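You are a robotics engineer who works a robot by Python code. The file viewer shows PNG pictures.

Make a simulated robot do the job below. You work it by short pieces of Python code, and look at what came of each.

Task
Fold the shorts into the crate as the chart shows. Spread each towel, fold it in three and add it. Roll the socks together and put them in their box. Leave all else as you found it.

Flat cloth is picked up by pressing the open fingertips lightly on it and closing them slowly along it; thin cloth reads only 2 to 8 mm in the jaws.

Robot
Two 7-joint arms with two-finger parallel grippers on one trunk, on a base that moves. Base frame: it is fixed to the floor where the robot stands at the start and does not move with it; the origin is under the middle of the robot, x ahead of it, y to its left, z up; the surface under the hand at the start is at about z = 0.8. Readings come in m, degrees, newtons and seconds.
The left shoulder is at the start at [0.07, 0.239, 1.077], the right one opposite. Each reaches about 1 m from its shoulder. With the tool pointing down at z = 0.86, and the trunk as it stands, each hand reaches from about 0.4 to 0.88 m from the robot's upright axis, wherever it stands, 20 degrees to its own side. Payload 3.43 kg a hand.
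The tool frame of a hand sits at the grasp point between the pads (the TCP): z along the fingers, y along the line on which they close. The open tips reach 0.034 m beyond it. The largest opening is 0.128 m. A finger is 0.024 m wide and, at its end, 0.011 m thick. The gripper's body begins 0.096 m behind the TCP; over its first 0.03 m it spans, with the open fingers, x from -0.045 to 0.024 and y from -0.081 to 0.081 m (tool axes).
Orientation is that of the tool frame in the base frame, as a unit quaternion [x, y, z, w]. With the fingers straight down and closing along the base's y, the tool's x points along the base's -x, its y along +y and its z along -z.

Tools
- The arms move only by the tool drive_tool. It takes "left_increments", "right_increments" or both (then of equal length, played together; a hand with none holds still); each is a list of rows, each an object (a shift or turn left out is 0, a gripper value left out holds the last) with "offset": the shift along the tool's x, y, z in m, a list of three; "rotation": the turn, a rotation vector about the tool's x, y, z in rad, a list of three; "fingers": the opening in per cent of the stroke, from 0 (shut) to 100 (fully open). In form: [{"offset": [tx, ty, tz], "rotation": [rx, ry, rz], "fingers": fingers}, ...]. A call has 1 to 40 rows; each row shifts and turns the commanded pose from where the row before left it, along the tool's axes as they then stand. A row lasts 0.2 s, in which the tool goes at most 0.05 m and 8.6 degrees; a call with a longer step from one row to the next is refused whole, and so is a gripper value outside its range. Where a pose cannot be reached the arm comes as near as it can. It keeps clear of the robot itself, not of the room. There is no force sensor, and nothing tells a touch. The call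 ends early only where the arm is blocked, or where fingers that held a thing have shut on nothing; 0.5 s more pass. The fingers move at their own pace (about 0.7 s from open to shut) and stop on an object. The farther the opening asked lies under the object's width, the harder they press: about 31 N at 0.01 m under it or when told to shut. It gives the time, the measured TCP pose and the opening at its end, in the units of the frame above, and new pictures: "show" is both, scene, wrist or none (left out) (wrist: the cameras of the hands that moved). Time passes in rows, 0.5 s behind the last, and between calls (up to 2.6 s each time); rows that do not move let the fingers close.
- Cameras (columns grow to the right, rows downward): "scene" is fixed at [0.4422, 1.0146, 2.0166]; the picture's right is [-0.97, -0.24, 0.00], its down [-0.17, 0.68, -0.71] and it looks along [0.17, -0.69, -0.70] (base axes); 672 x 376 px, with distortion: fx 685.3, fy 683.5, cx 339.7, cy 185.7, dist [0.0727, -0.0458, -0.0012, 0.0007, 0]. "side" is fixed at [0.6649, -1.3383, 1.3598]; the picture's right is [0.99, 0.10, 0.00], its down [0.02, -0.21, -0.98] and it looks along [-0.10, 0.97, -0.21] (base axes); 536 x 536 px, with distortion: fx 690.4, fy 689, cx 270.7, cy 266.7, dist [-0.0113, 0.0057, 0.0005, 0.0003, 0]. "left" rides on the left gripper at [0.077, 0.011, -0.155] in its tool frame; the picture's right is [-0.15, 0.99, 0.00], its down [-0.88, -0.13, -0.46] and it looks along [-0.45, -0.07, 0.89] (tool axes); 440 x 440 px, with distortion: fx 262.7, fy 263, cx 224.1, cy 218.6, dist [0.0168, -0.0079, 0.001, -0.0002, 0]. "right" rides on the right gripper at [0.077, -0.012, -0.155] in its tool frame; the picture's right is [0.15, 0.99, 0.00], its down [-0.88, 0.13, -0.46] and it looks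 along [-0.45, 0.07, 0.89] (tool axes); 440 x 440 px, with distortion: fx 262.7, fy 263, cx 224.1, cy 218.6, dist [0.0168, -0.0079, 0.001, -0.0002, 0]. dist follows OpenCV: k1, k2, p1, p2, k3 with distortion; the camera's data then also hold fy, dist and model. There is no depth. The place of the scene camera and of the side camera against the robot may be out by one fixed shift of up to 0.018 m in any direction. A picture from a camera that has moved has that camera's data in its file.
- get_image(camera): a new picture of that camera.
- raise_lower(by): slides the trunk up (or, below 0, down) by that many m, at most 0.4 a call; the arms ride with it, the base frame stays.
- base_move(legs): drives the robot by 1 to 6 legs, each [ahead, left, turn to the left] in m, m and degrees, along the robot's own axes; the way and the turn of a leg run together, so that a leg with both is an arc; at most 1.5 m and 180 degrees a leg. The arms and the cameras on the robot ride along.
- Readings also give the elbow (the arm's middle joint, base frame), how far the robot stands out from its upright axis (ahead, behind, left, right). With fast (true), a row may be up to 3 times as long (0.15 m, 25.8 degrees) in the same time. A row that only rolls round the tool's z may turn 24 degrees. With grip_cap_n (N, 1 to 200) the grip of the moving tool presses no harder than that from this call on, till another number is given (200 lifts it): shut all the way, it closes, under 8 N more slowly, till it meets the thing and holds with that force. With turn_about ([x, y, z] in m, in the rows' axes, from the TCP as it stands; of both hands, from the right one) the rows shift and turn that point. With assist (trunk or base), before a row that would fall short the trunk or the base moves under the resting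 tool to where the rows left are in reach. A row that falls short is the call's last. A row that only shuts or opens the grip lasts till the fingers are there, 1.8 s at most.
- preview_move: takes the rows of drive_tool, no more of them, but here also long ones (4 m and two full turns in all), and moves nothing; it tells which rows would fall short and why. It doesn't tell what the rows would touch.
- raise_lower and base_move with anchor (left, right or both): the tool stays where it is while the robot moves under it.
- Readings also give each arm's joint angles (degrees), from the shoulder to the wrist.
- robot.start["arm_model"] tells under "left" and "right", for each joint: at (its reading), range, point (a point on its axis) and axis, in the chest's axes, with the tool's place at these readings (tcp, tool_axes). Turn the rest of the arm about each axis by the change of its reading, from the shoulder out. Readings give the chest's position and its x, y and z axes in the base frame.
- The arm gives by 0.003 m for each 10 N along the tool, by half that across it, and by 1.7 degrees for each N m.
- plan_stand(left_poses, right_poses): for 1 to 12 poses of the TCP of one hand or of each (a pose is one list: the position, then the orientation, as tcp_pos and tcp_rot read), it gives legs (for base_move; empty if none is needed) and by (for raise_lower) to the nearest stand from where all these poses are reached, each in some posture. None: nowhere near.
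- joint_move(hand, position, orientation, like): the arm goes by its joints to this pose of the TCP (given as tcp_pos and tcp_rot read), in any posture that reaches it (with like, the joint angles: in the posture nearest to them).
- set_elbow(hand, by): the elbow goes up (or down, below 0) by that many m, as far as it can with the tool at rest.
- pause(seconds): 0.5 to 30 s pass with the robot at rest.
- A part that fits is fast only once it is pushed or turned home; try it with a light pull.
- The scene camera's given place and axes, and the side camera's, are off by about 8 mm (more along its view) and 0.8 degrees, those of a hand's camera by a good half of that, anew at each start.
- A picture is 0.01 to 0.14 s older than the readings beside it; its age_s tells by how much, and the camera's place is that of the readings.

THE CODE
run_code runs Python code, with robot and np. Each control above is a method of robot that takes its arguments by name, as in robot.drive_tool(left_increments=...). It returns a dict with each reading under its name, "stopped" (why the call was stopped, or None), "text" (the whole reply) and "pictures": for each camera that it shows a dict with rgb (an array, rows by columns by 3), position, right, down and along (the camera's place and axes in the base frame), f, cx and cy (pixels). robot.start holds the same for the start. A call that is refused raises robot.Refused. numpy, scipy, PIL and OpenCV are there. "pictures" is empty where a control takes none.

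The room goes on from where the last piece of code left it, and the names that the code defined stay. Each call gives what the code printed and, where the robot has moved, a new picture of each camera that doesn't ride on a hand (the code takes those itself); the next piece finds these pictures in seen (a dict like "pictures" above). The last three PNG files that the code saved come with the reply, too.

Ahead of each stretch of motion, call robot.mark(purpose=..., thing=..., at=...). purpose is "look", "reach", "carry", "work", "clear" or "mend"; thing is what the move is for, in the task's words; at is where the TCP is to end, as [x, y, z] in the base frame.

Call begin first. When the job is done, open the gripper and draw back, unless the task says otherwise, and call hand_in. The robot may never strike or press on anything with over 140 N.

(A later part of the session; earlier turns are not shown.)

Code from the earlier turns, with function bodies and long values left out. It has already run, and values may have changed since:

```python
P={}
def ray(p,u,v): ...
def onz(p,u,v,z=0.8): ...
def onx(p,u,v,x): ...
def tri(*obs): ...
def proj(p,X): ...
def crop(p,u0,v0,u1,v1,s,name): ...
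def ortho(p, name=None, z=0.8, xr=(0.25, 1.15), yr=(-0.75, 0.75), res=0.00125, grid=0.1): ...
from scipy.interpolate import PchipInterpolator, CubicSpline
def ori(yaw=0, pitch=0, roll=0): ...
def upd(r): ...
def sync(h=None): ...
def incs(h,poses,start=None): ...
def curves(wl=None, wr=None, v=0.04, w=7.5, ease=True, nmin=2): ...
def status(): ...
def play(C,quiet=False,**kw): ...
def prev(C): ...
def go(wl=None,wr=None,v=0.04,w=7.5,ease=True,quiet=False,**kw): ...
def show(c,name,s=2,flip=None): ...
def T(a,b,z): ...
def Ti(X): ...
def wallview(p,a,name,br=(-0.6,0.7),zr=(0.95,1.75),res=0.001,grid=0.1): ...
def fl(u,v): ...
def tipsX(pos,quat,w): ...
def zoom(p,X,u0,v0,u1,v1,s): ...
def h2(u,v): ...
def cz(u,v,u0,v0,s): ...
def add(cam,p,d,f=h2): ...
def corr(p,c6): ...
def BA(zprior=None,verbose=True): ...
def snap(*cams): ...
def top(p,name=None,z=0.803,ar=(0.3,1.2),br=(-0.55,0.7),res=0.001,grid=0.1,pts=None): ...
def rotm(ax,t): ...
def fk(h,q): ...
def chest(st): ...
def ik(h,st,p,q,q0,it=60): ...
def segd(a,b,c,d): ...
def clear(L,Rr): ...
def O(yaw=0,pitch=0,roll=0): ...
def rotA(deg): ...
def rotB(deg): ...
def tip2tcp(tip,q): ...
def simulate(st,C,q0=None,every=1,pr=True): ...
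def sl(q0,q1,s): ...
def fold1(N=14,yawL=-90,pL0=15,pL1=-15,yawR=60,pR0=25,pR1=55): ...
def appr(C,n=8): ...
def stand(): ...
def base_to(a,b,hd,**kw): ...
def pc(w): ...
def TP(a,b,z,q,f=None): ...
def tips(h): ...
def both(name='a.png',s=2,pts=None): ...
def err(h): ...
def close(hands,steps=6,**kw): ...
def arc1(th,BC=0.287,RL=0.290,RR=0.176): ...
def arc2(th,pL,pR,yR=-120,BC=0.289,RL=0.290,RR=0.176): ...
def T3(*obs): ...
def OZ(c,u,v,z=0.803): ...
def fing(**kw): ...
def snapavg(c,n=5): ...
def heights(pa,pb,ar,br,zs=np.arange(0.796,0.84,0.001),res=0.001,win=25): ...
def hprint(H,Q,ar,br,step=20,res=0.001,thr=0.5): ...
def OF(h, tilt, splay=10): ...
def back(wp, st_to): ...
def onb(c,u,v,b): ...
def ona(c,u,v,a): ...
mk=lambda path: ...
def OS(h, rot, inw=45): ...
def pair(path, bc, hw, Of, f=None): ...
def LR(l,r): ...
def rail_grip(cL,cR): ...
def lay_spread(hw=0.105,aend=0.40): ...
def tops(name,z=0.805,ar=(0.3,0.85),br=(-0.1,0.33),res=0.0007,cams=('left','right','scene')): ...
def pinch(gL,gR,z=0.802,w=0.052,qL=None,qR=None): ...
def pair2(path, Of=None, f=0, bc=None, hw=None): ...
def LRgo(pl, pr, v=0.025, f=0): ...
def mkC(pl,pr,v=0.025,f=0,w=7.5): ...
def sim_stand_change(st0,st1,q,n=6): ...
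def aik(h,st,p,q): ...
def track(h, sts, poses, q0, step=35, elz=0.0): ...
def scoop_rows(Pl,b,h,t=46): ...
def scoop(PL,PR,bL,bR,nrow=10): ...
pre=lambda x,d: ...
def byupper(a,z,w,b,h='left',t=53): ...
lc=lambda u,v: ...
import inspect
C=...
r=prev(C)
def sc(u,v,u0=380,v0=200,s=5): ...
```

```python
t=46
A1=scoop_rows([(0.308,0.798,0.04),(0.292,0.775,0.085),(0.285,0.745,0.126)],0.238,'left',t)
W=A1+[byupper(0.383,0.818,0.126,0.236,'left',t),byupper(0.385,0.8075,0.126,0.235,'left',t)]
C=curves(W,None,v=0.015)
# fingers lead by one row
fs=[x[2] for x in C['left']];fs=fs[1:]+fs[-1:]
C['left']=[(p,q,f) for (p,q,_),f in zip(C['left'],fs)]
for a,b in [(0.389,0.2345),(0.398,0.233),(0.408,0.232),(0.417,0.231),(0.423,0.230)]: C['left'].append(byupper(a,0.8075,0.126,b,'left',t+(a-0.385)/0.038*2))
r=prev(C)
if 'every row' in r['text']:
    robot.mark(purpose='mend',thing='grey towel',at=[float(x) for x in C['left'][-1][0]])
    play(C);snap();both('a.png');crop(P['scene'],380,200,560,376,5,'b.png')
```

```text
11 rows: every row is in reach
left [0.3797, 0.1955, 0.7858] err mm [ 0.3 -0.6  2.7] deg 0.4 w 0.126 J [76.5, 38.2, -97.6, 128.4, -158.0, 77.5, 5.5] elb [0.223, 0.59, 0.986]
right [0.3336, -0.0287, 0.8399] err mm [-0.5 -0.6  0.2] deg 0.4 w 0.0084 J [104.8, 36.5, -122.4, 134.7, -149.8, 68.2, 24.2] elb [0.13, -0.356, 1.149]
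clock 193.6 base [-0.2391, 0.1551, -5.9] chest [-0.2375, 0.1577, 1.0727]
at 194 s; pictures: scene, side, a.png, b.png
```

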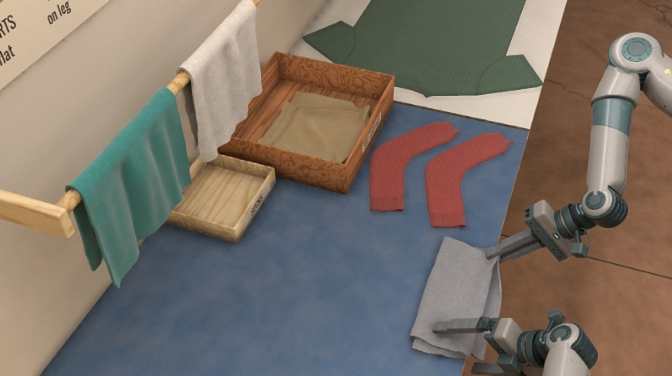

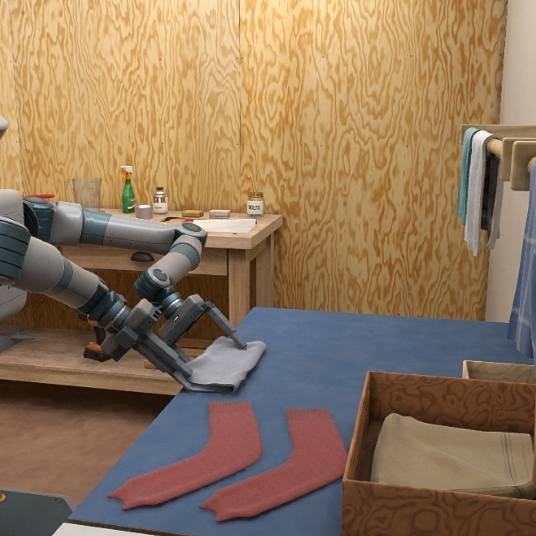

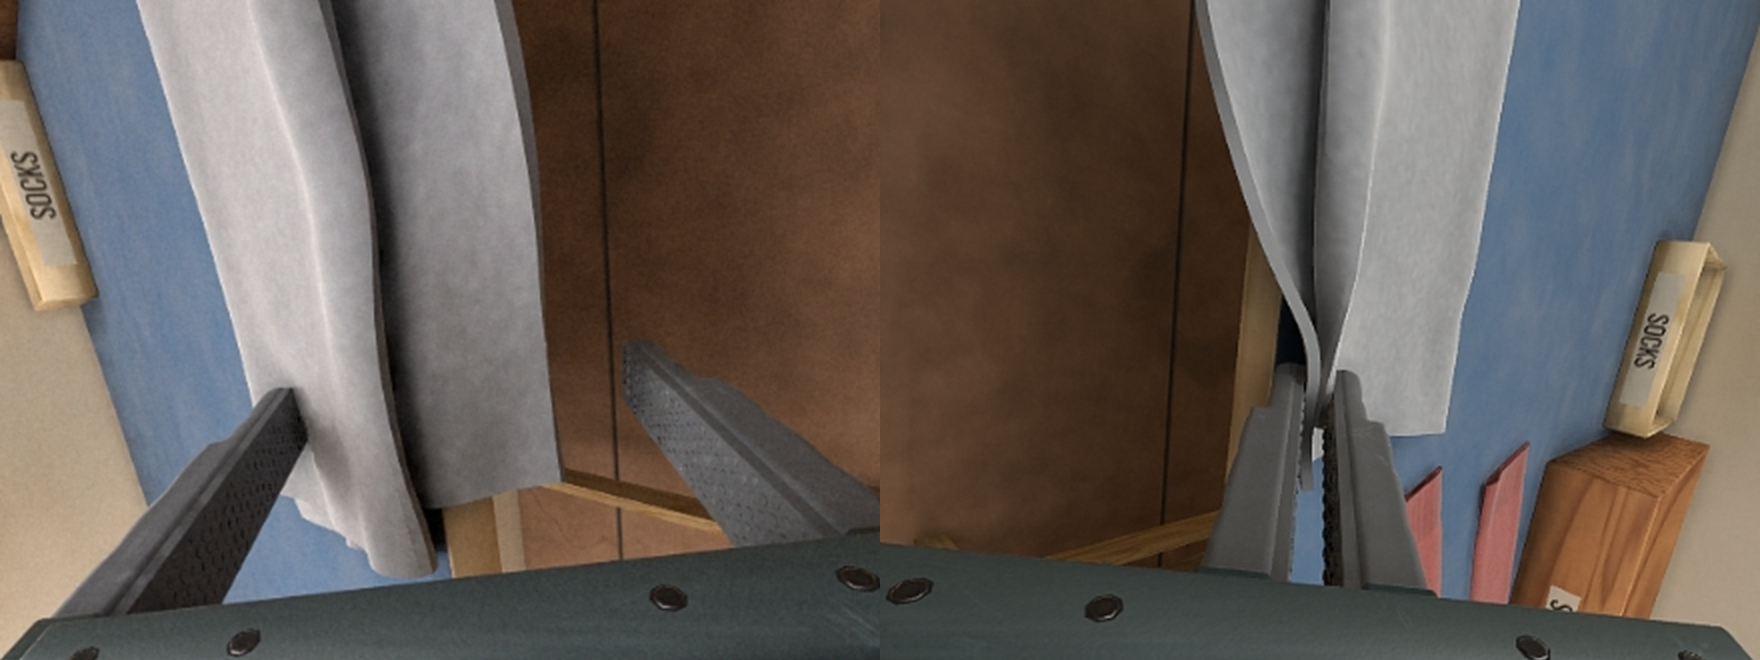

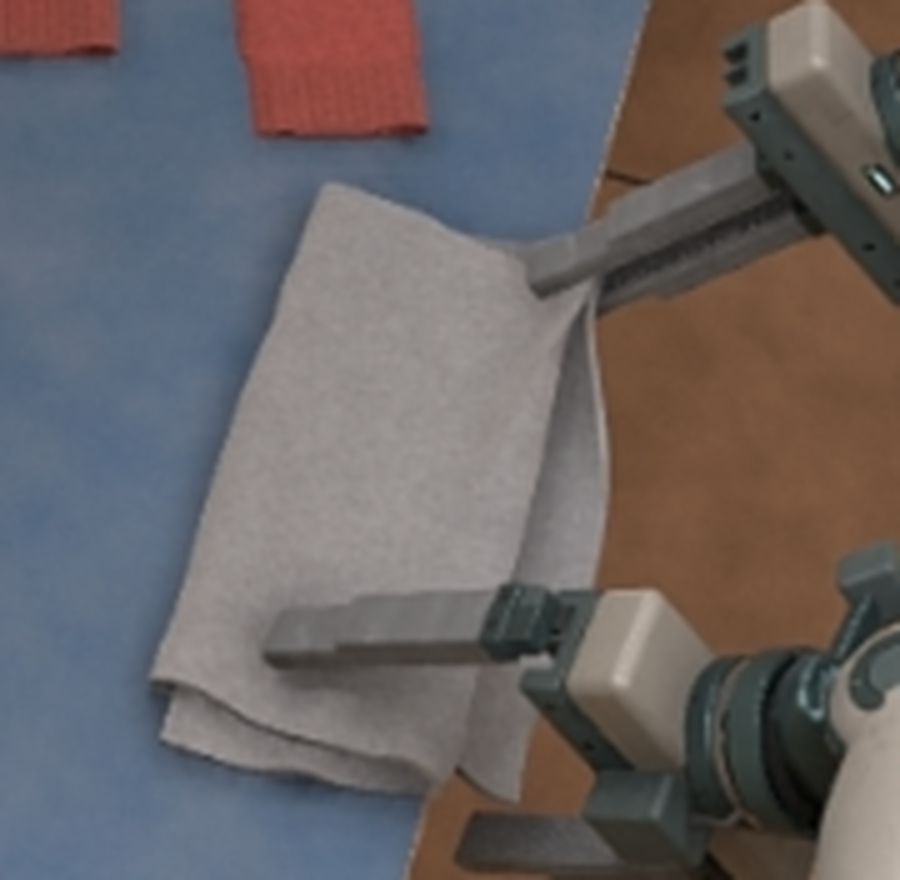

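```python
print('B corner',T3((P['scene'],*sc(518,800)),(P['left'],*h2(560,483))))
print('L1 left end',T3((P['scene'],*sc(438,790)),(P['left'],*h2(436,570))))
print('L2 top left',T3((P['scene'],*sc(152,682)),(P['left'],*h2(297,505))))
for uv in [(152,682),(240,420),(325,185)]: print(OZ('scene',*sc(*uv),z=0.812))
print('L1',[OZ('left',*h2(*uv),z=0.812).round(3) for uv in [(436,570),(400,470),(383,380),(378,240),(335,20)]])
for uv in [(560,483),(545,350),(538,180),(512,10)]:
    print(uv,[OZ('left',*h2(*uv),z=z).round(3) for z in (0.775,0.785,0.795)])
```

```text
B corner (array([0.3194, 0.2472, 0.7825]), [0.0001, 0.0001])
L1 left end (array([0.3492, 0.2723, 0.8102]), [0.0008, 0.0008])
L2 top left (array([0.4645, 0.2736, 0.8128]), [0.0088, 0.0088])
[0.4692 0.2638 0.812 ]
[0.4696 0.1233 0.812 ]
[ 0.4676 -0.0211  0.812 ]
L1 [array([0.346, 0.271, 0.812]), array([0.356, 0.24 , 0.812]), array([0.356, 0.212, 0.812]), array([0.346, 0.176, 0.812]), array([0.349, 0.128, 0.812])]
(560, 483) [array([0.326, 0.251, 0.775]), array([0.317, 0.246, 0.785]), array([0.309, 0.24 , 0.795])]
(545, 350) [array([0.327, 0.211, 0.775]), array([0.318, 0.208, 0.785]), array([0.31 , 0.206, 0.795])]
(538, 180) [array([0.324, 0.167, 0.775]), array([0.316, 0.168, 0.785]), array([0.308, 0.17 , 0.795])]
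(512, 10) [array([0.328, 0.129, 0.775]), array([0.319, 0.134, 0.785]), array([0.311, 0.139, 0.795])]
at 194 s; pictures: none, as the robot has not moved
```

```python
Pl=[(0.3387,0.714,0.126),(0.350,0.730,0.119),(0.357,0.747,0.102),(0.350,0.768,0.082),(0.346,0.785,0.064),(0.346,0.799,0.048),(0.352,0.808,0.036)]
s=np.linspace(0,1,11);Q=PchipInterpolator(np.linspace(0,1,len(Pl)),np.array(Pl))(s)
A=[scoop_rows([x],0.230-0.003*min(1,i/4),'left',48)[0] for i,x in enumerate(Q)]
C={'left':[(A[i][0],A[i][1],A[i-1][2]) for i in range(1,11)]+[A[-1]]}
r=prev(C)
if 'every row' in r['text']:
    robot.mark(purpose='reach',thing='grey towel',at=[float(x) for x in C['left'][-1][0]])
    play(C);snap();both('a.png');crop(P['scene'],380,200,560,376,5,'b.png')
```

```text
11 rows: every row is in reach
left [0.3627, 0.1948, 0.8446] err mm [ 0.4 -0.1  0.8] deg 0.3 w 0.0361 J [82.3, 38.4, -94.6, 133.9, -150.1, 82.6, 5.8] elb [0.23, 0.591, 1.022]
right [0.3338, -0.0287, 0.8398] err mm [-0.3 -0.6  0.1] deg 0.4 w 0.0084 J [104.9, 36.5, -122.4, 134.8, -149.7, 68.2, 24.2] elb [0.129, -0.356, 1.149]
clock 196.5 base [-0.2391, 0.1551, -5.9] chest [-0.237, 0.1577, 1.0723]
at 197 s; pictures: scene, side, a.png, b.png
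```

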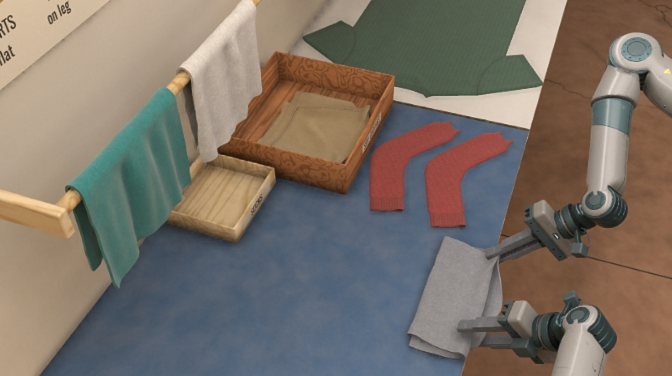

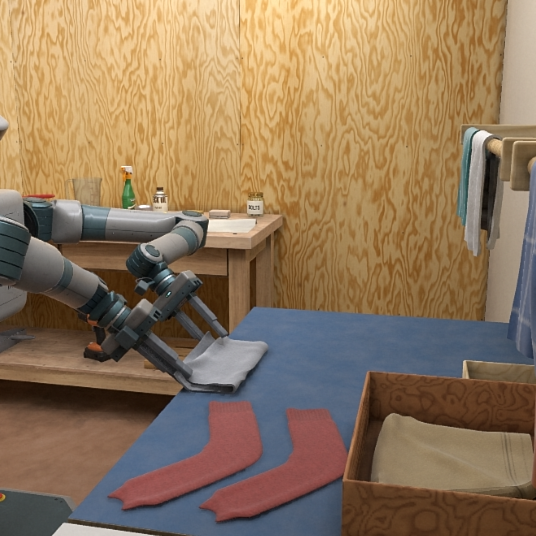

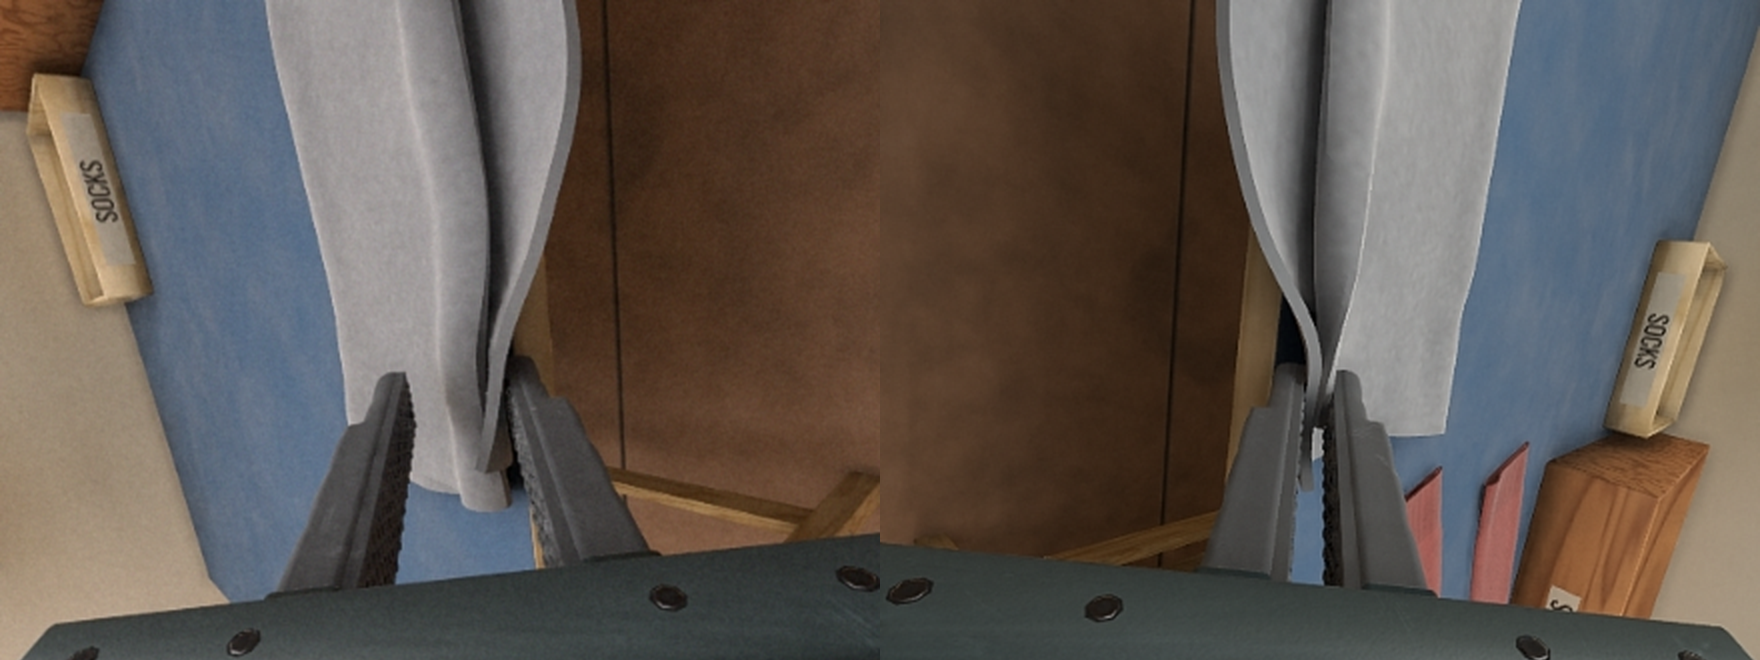

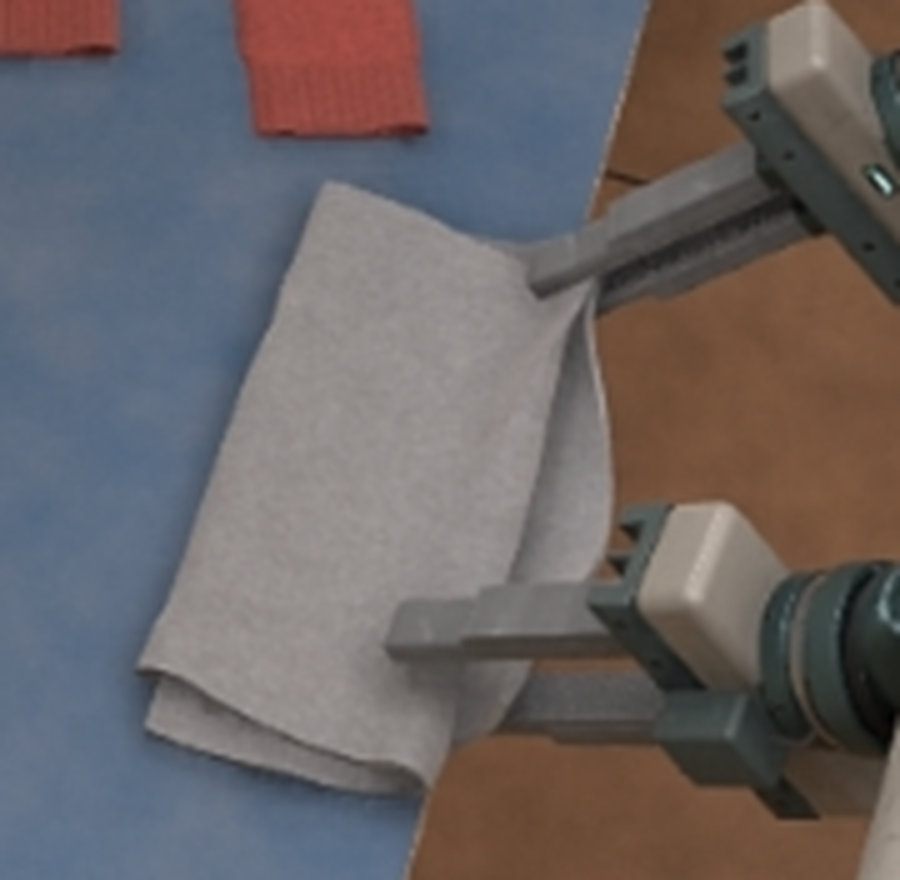

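```python
A=scoop_rows([(0.356,0.8095,0.036),(0.362,0.811,0.032),(0.367,0.8115,0.03),(0.369,0.8115,0.028)],0.227,'left',48)
C={'left':A}
play(C);snap();both('a.png');crop(P['scene'],380,200,560,376,5,'b.png')
```

```text
left [0.377, 0.193, 0.8448] err mm [ 0.4 -0.4  0.5] deg 0.2 w 0.0283 J [82.5, 38.3, -94.2, 131.4, -149.3, 80.7, 4.3] elb [0.23, 0.59, 1.024]
right [0.3338, -0.0287, 0.8398] err mm [-0.3 -0.6  0.1] deg 0.4 w 0.0084 J [104.9, 36.5, -122.4, 134.8, -149.7, 68.2, 24.2] elb [0.129, -0.356, 1.149]
clock 197.7 base [-0.2391, 0.1551, -5.9] chest [-0.237, 0.1577, 1.0723]
at 198 s; pictures: scene, side, a.png, b.png
```

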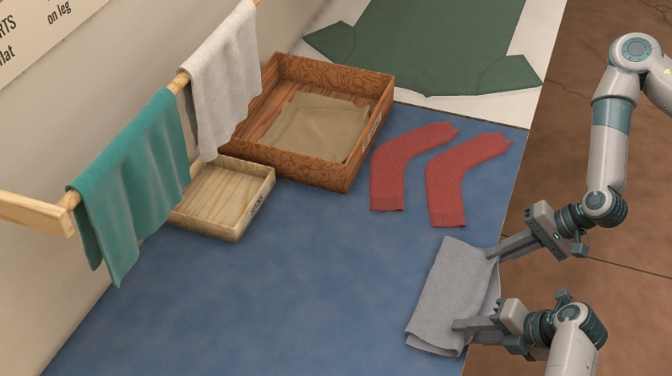

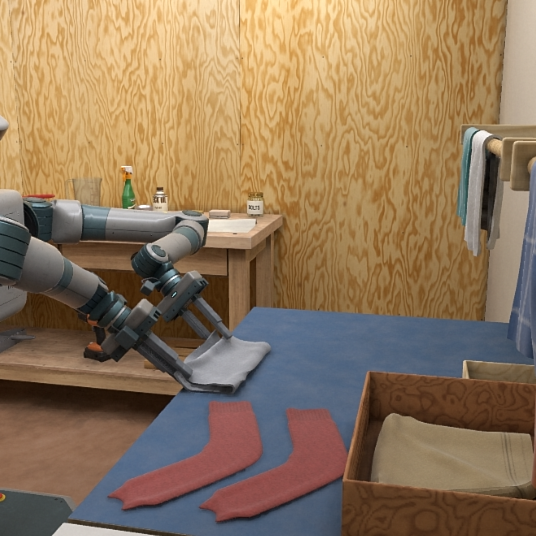

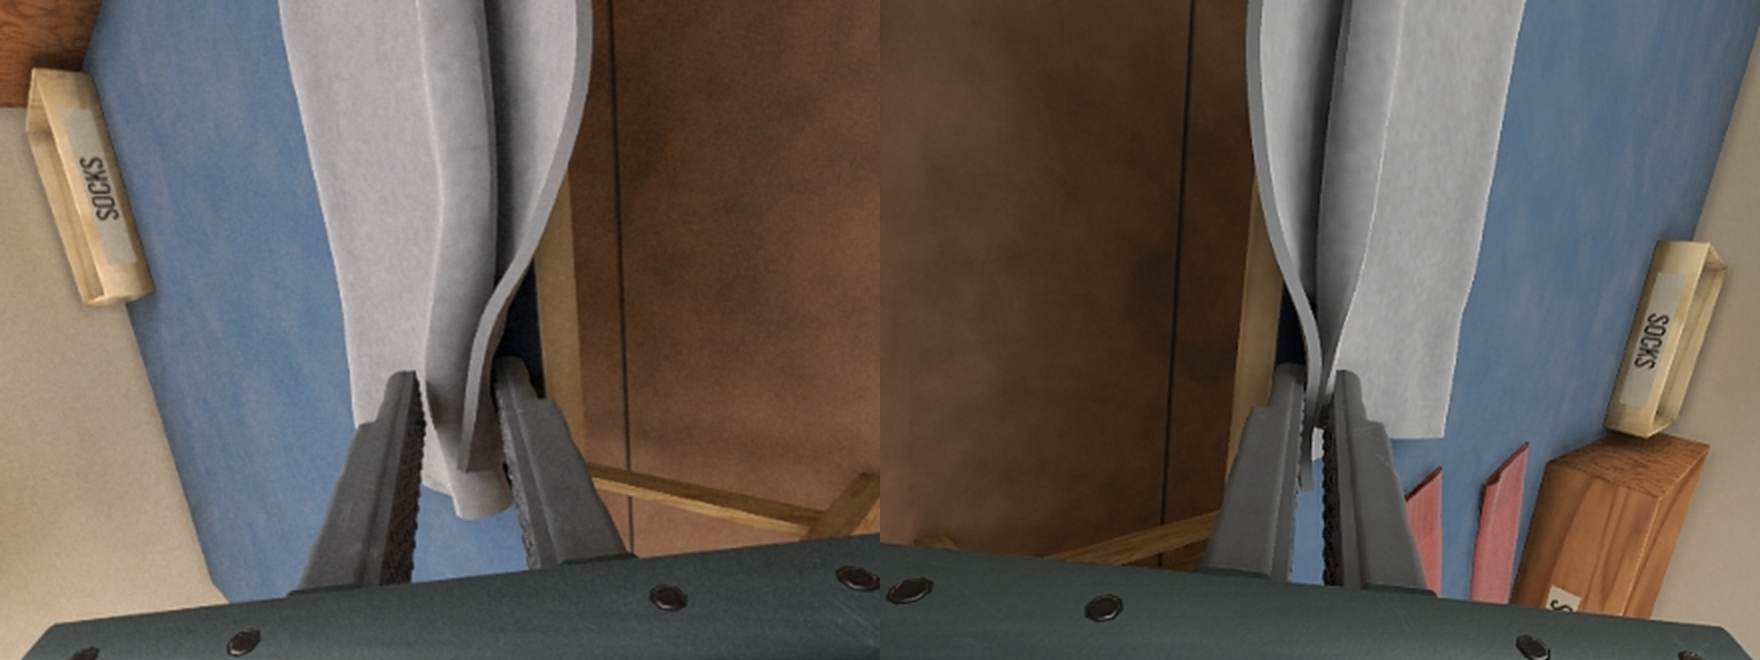

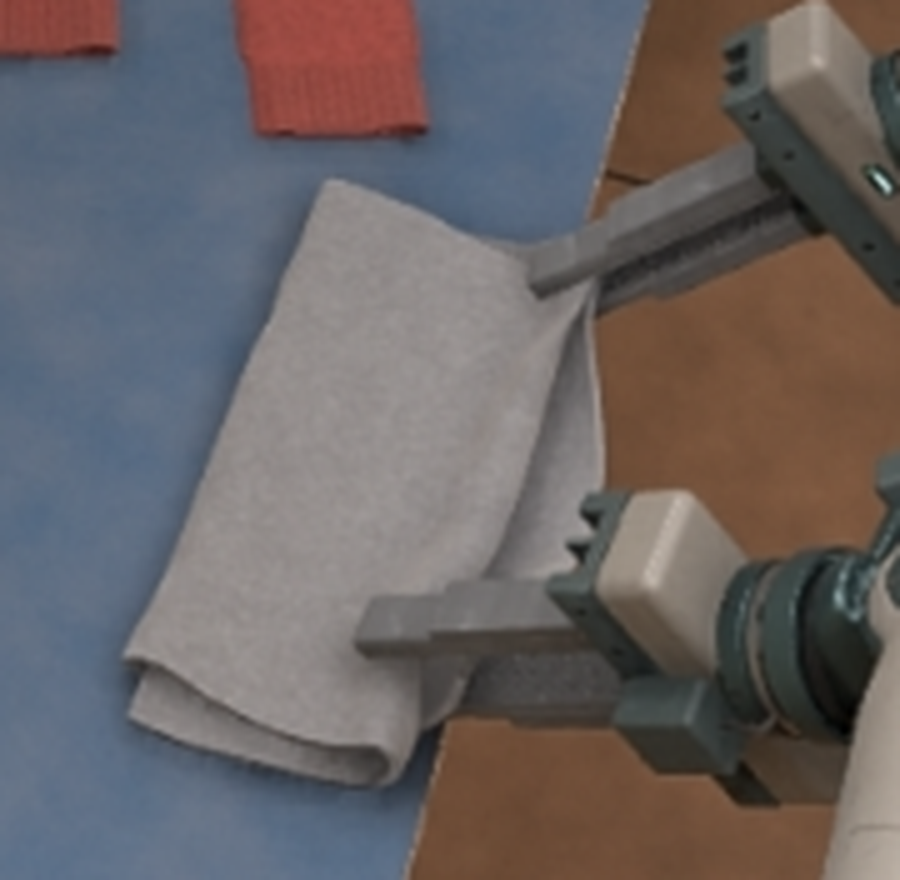

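```python
rows=[(0.3685,0.810,0.036,41),(0.368,0.809,0.042,33),(0.368,0.808,0.042,25),(0.368,0.807,0.040,18),(0.369,0.8068,0.033,16),(0.371,0.8068,0.025,16),(0.374,0.807,0.017,16),(0.377,0.8075,0.009,16)]
A=[scoop_rows([x[:3]],0.227,'left',x[3])[0] for x in rows]
C={'left':A+[(A[-1][0],A[-1][1],0)]*2}
r=prev(C)
if 'every row' in r['text']:
    play(C);snap();both('a.png');crop(P['scene'],380,200,560,376,5,'b.png')
```

```text
10 rows: every row is in reach
left [0.3953, 0.1906, 0.8438] err mm [ 0.2 -0.8  2.9] deg 0.4 w 0.0084 J [89.7, 34.9, -89.7, 109.7, -103.5, 76.1, -15.2] elb [0.245, 0.567, 1.068]
right [0.3337, -0.0288, 0.8398] err mm [-0.4 -0.7  0.1] deg 0.4 w 0.0084 J [105.3, 36.5, -122.3, 134.9, -149.3, 68.1, 24.1] elb [0.129, -0.356, 1.148]
clock 199.9 base [-0.2391, 0.1551, -5.9] chest [-0.237, 0.1576, 1.0692]
at 200 s; pictures: scene, side, a.png, b.png
```

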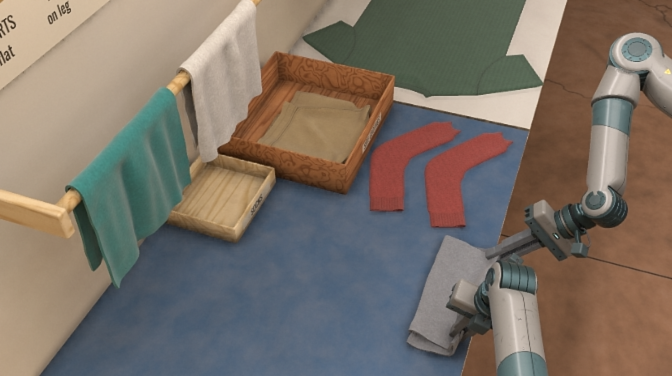

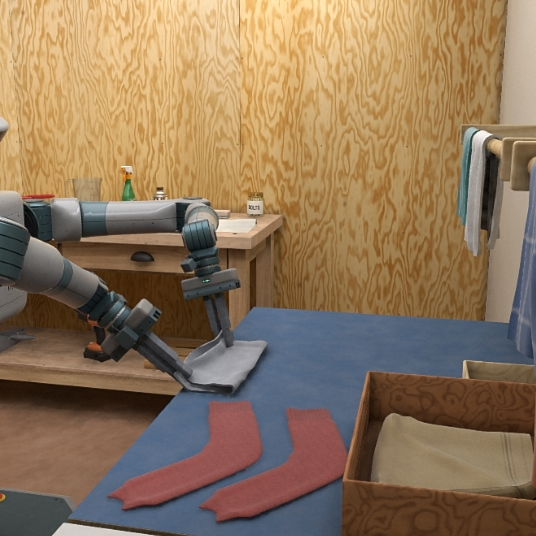

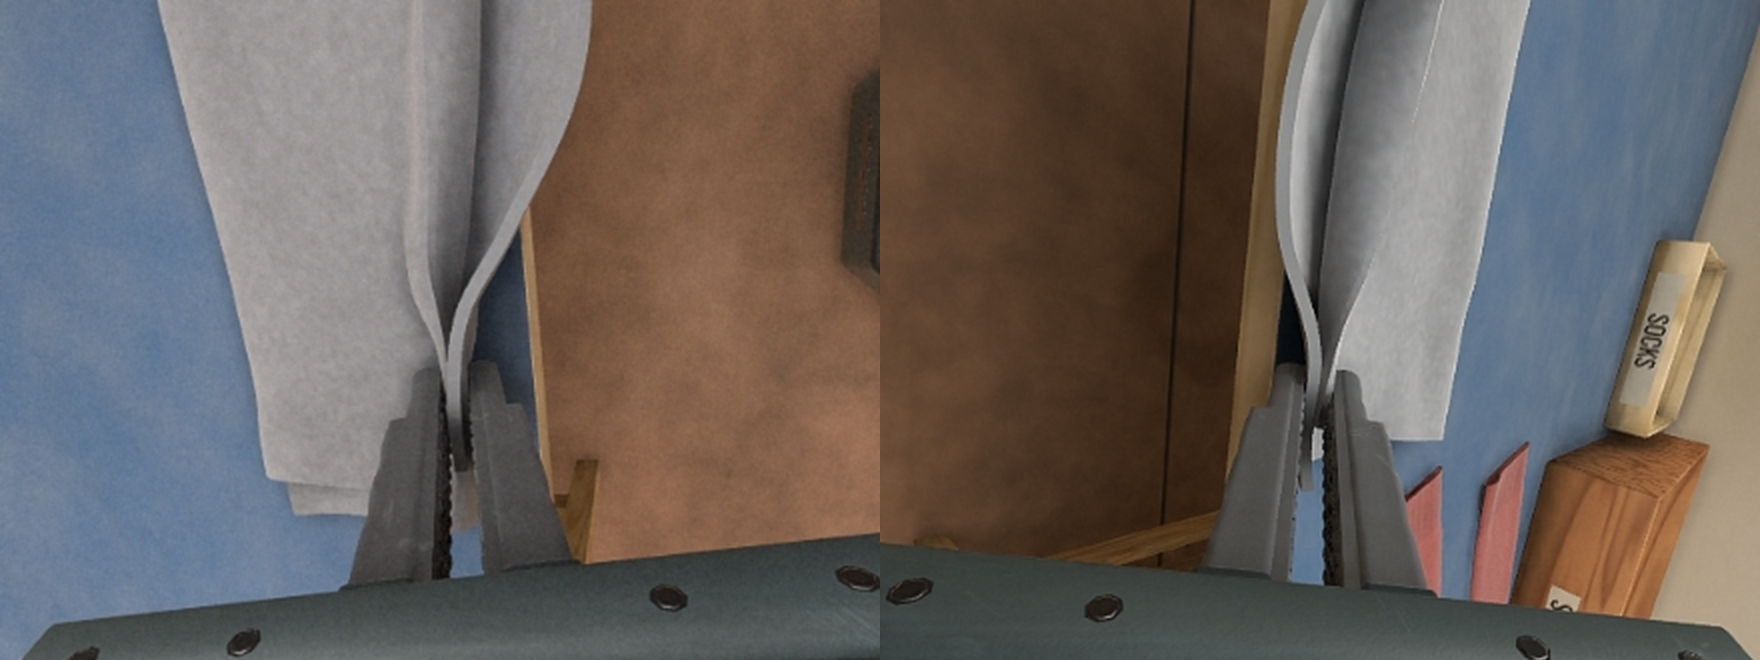

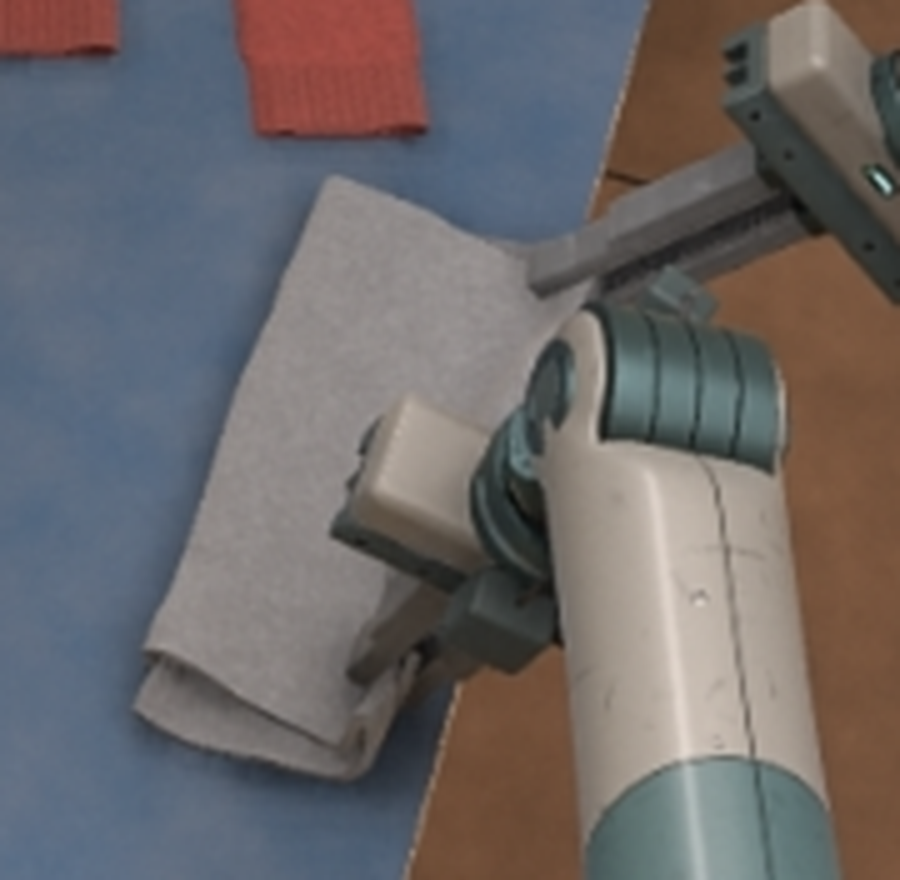

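```python
GL,GR=-0.171,-0.386
lay=[(0.93,1.035,32),(0.975,0.985,32),(0.975,0.935,32),(0.945,0.895,32),(0.91,0.86,32),(0.88,0.836,32)]
Csim={'left':[TP(a,GL,z,OF('left',t),0) for a,z,t in lay],'right':[TP(a,GR,z,OF('right',t),0) for a,z,t in lay]}
print(stand())
simulate((0.05,-0.272,0,1.07),Csim)
```

```text
(-0.2545, 0.1284, np.float64(0.2999999999999998), 1.0692)
0  l e0.000 [103  17 -83  57 -98  75 -52] el[0.52 0.06 1.17] r e0.000 [ 117   16 -117   58  -69   58  -54] el[ 0.5  -0.6   1.25] clr 0.124
1  l e0.000 [ 99  12 -83  43 -98  70 -60] el[0.54 0.02 1.14] r e0.000 [ 109   11 -115   44  -68   57  -63] el[ 0.52 -0.57  1.2 ] clr 0.124
2  l e0.000 [  95   13  -85   47 -100   66  -58] el[0.54 0.03 1.11] r e0.000 [ 106   13 -117   48  -70   52  -60] el[ 0.53 -0.58  1.18] clr 0.124
3  l e0.000 [  93   19  -87   61 -104   64  -48] el[0.53 0.08 1.09] r e0.000 [ 108   16 -122   61  -75   45  -49] el[ 0.52 -0.61  1.18] clr 0.124
4  l e0.000 [  91   23  -89   72 -108   63  -40] el[0.52 0.11 1.08] r e0.000 [ 110   19 -127   73  -82   40  -38] el[ 0.51 -0.63  1.19] clr 0.124
5  l e0.000 [  89   27  -90   81 -112   63  -34] el[0.52 0.13 1.07] r e0.000 [ 111   20 -131   81  -88   36  -28] el[ 0.51 -0.64  1.2 ] clr 0.124
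at 200 s; pictures: none, as the robot has not moved
```

```python
robot.mark(purpose='carry',thing='grey towel',at=[float(x) for x in tip2tcp(T(0.88,GL,0.836),OF('left',32))])
LRgo([(0.395,0.228,0.85,20),(0.455,0.229,0.93,28),(0.60,0.229,1.04,32)],[(0.385,0.014,0.852,42),(0.455,0.014,0.93,35),(0.60,0.014,1.04,32)],v=0.035)
snap();both('a.png');crop(P['side'],100,200,400,450,4,'b.png')
```

```text
left [0.6038, 0.1709, 1.0694] err mm [-0.4  0.3  1. ] deg 0.2 w 0.0081 J [103.0, 21.0, -82.2, 67.2, -99.5, 76.5, -45.4] elb [0.265, 0.469, 1.174]
right [0.579, -0.0552, 1.069] err mm [-0.7 -0.4  0.6] deg 0.3 w 0.0084 J [117.0, 22.0, -110.8, 68.9, -78.6, 59.6, -46.6] elb [0.156, -0.258, 1.253]
clock 202.7 base [-0.2391, 0.1551, -5.9] chest [-0.2358, 0.1575, 1.0769]
at 203 s; pictures: scene, side, a.png, b.png
```

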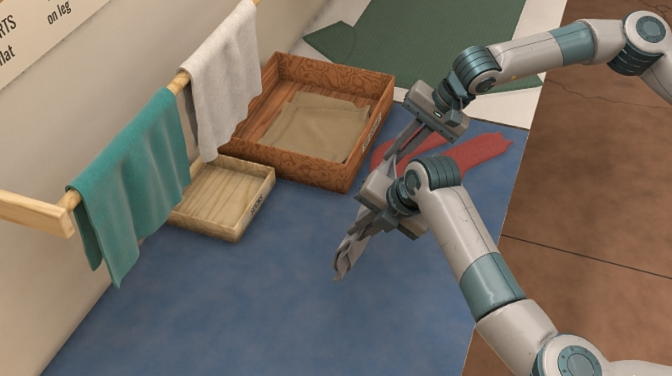

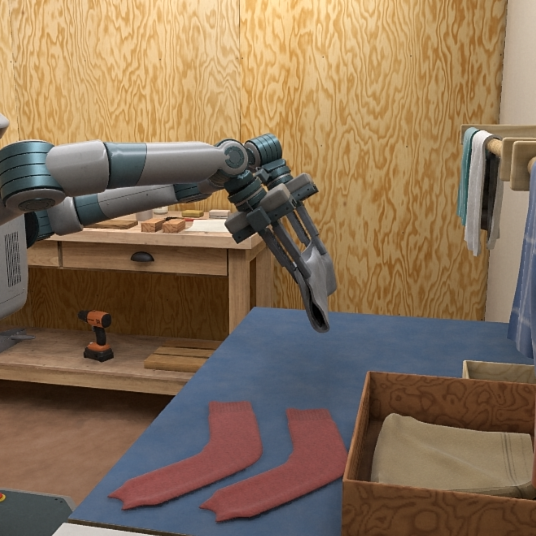

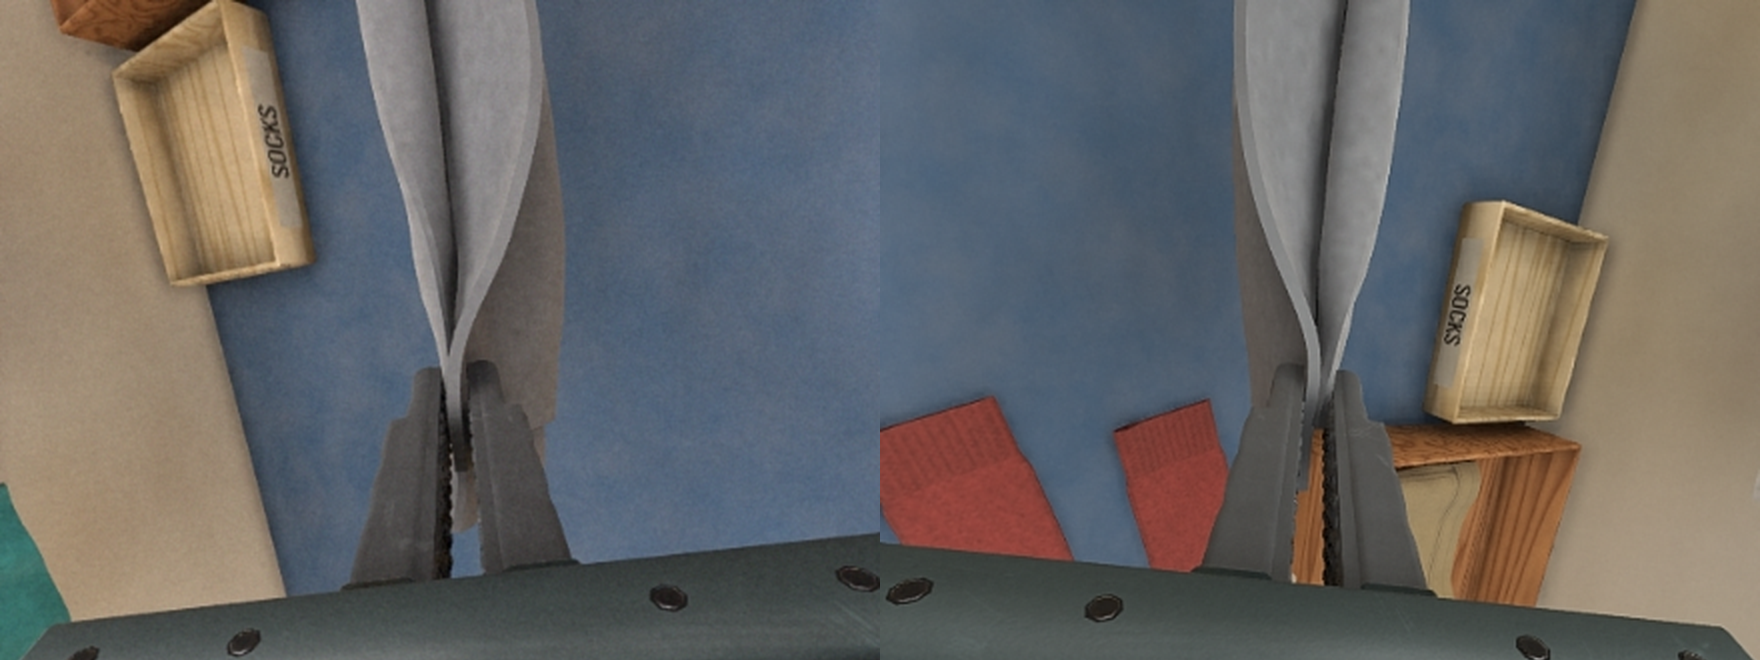

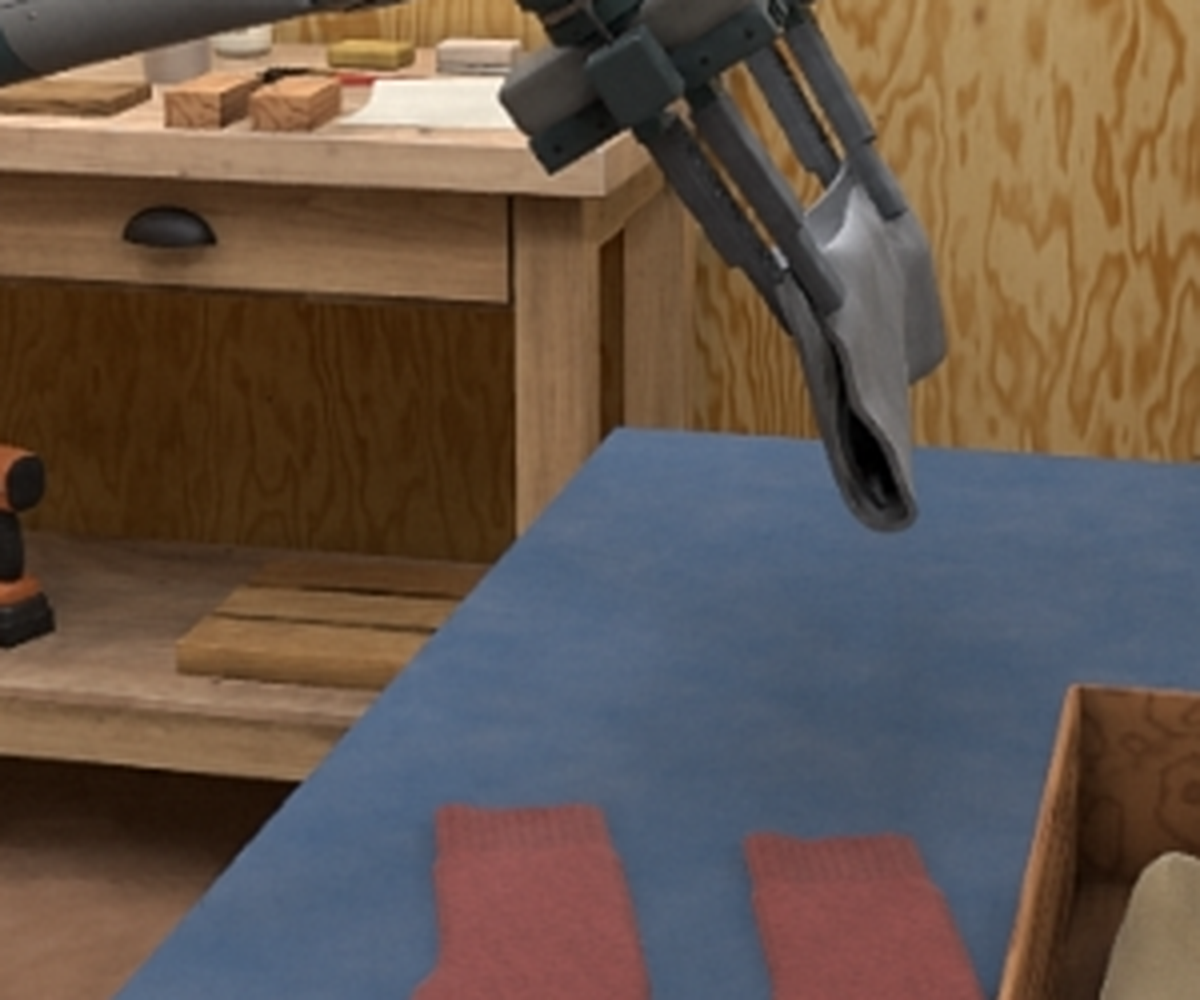

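```python
print('L2 right',Ti(onb(P['side'],321,332,-0.02)) if True else 0)
base_to(0.05,-0.272,0)
snap();both('a.png');print(tips('left'),tips('right'))
```

```text
L2 right [0.6368 0.0491 0.9446]
stopped None stand [ 0.039 -0.272  0.2    1.077]
[ 0.8996 -0.1777  1.0399] [ 0.8991 -0.3937  1.0394]
at 208 s; pictures: scene, side, a.png
```

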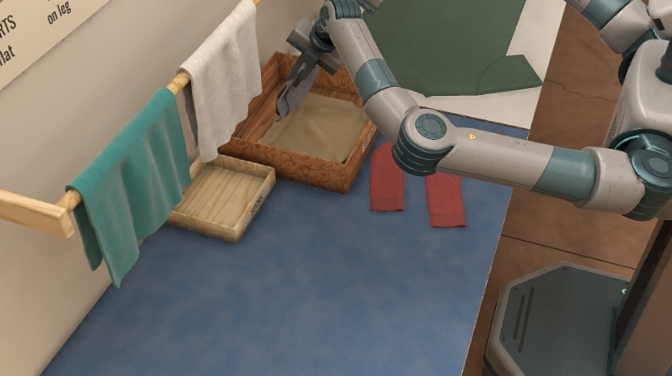

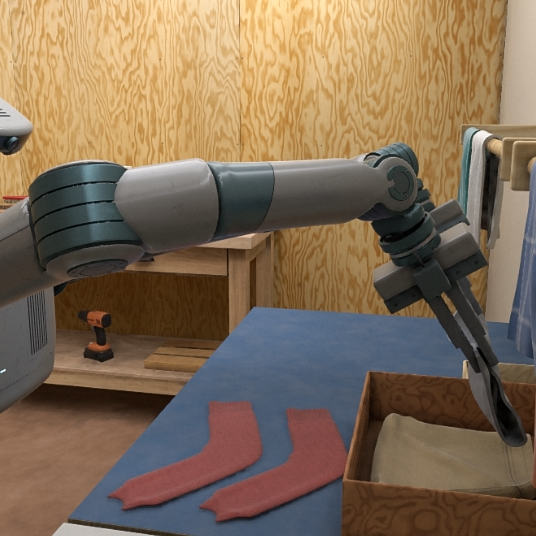

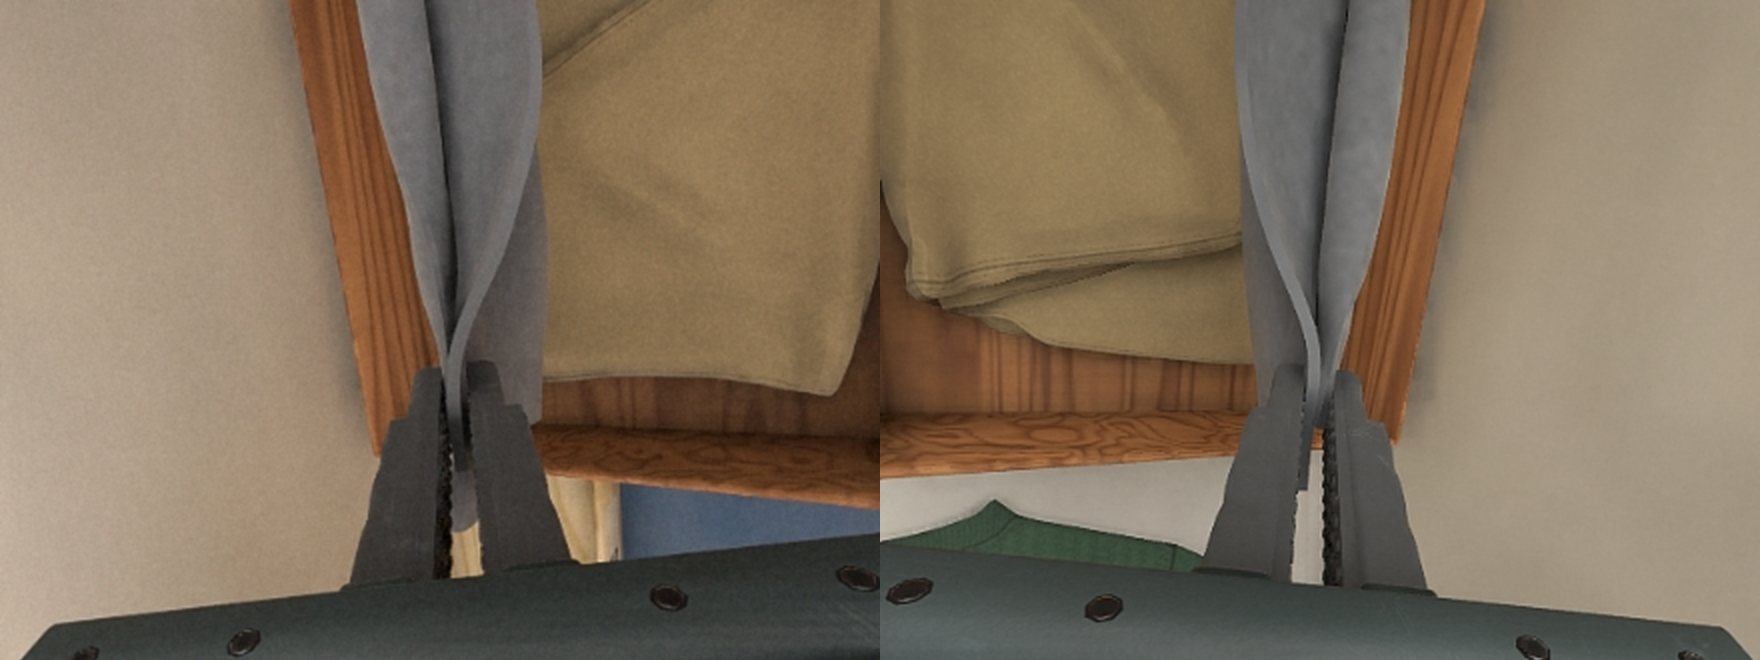

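```python
GL,GR=-0.176,-0.391
lay=[(0.94,0.98,32),(0.955,0.925,32),(0.93,0.888,32),(0.903,0.858,32),(0.882,0.836,32)]
LRgo([(a,GL,z,t) for a,z,t in lay],[(a,GR,z,t) for a,z,t in lay],v=0.025)
snap();both('a.png');crop(P['scene'],200,30,420,210,5,'b.png');crop(P['side'],320,330,536,536,4,'c.png')
```

```text
left [0.8396, -0.2622, 0.8647] err mm [-1.2  0.2  0.3] deg 0.3 w 0.0081 J [87.9, 26.3, -88.2, 80.4, -113.2, 63.5, -34.0] elb [0.52, 0.069, 1.063]
right [0.8158, -0.4874, 0.8643] err mm [-0.5  0.5 -0.1] deg 0.3 w 0.0084 J [105.6, 24.1, -119.9, 80.8, -95.9, 43.0, -29.1] elb [0.43, -0.714, 1.17]
clock 210.3 base [0.0093, -0.2746, -6.0] chest [0.0175, -0.279, 1.0767]
at 210 s; pictures: scene, side, a.png, b.png, c.png
```

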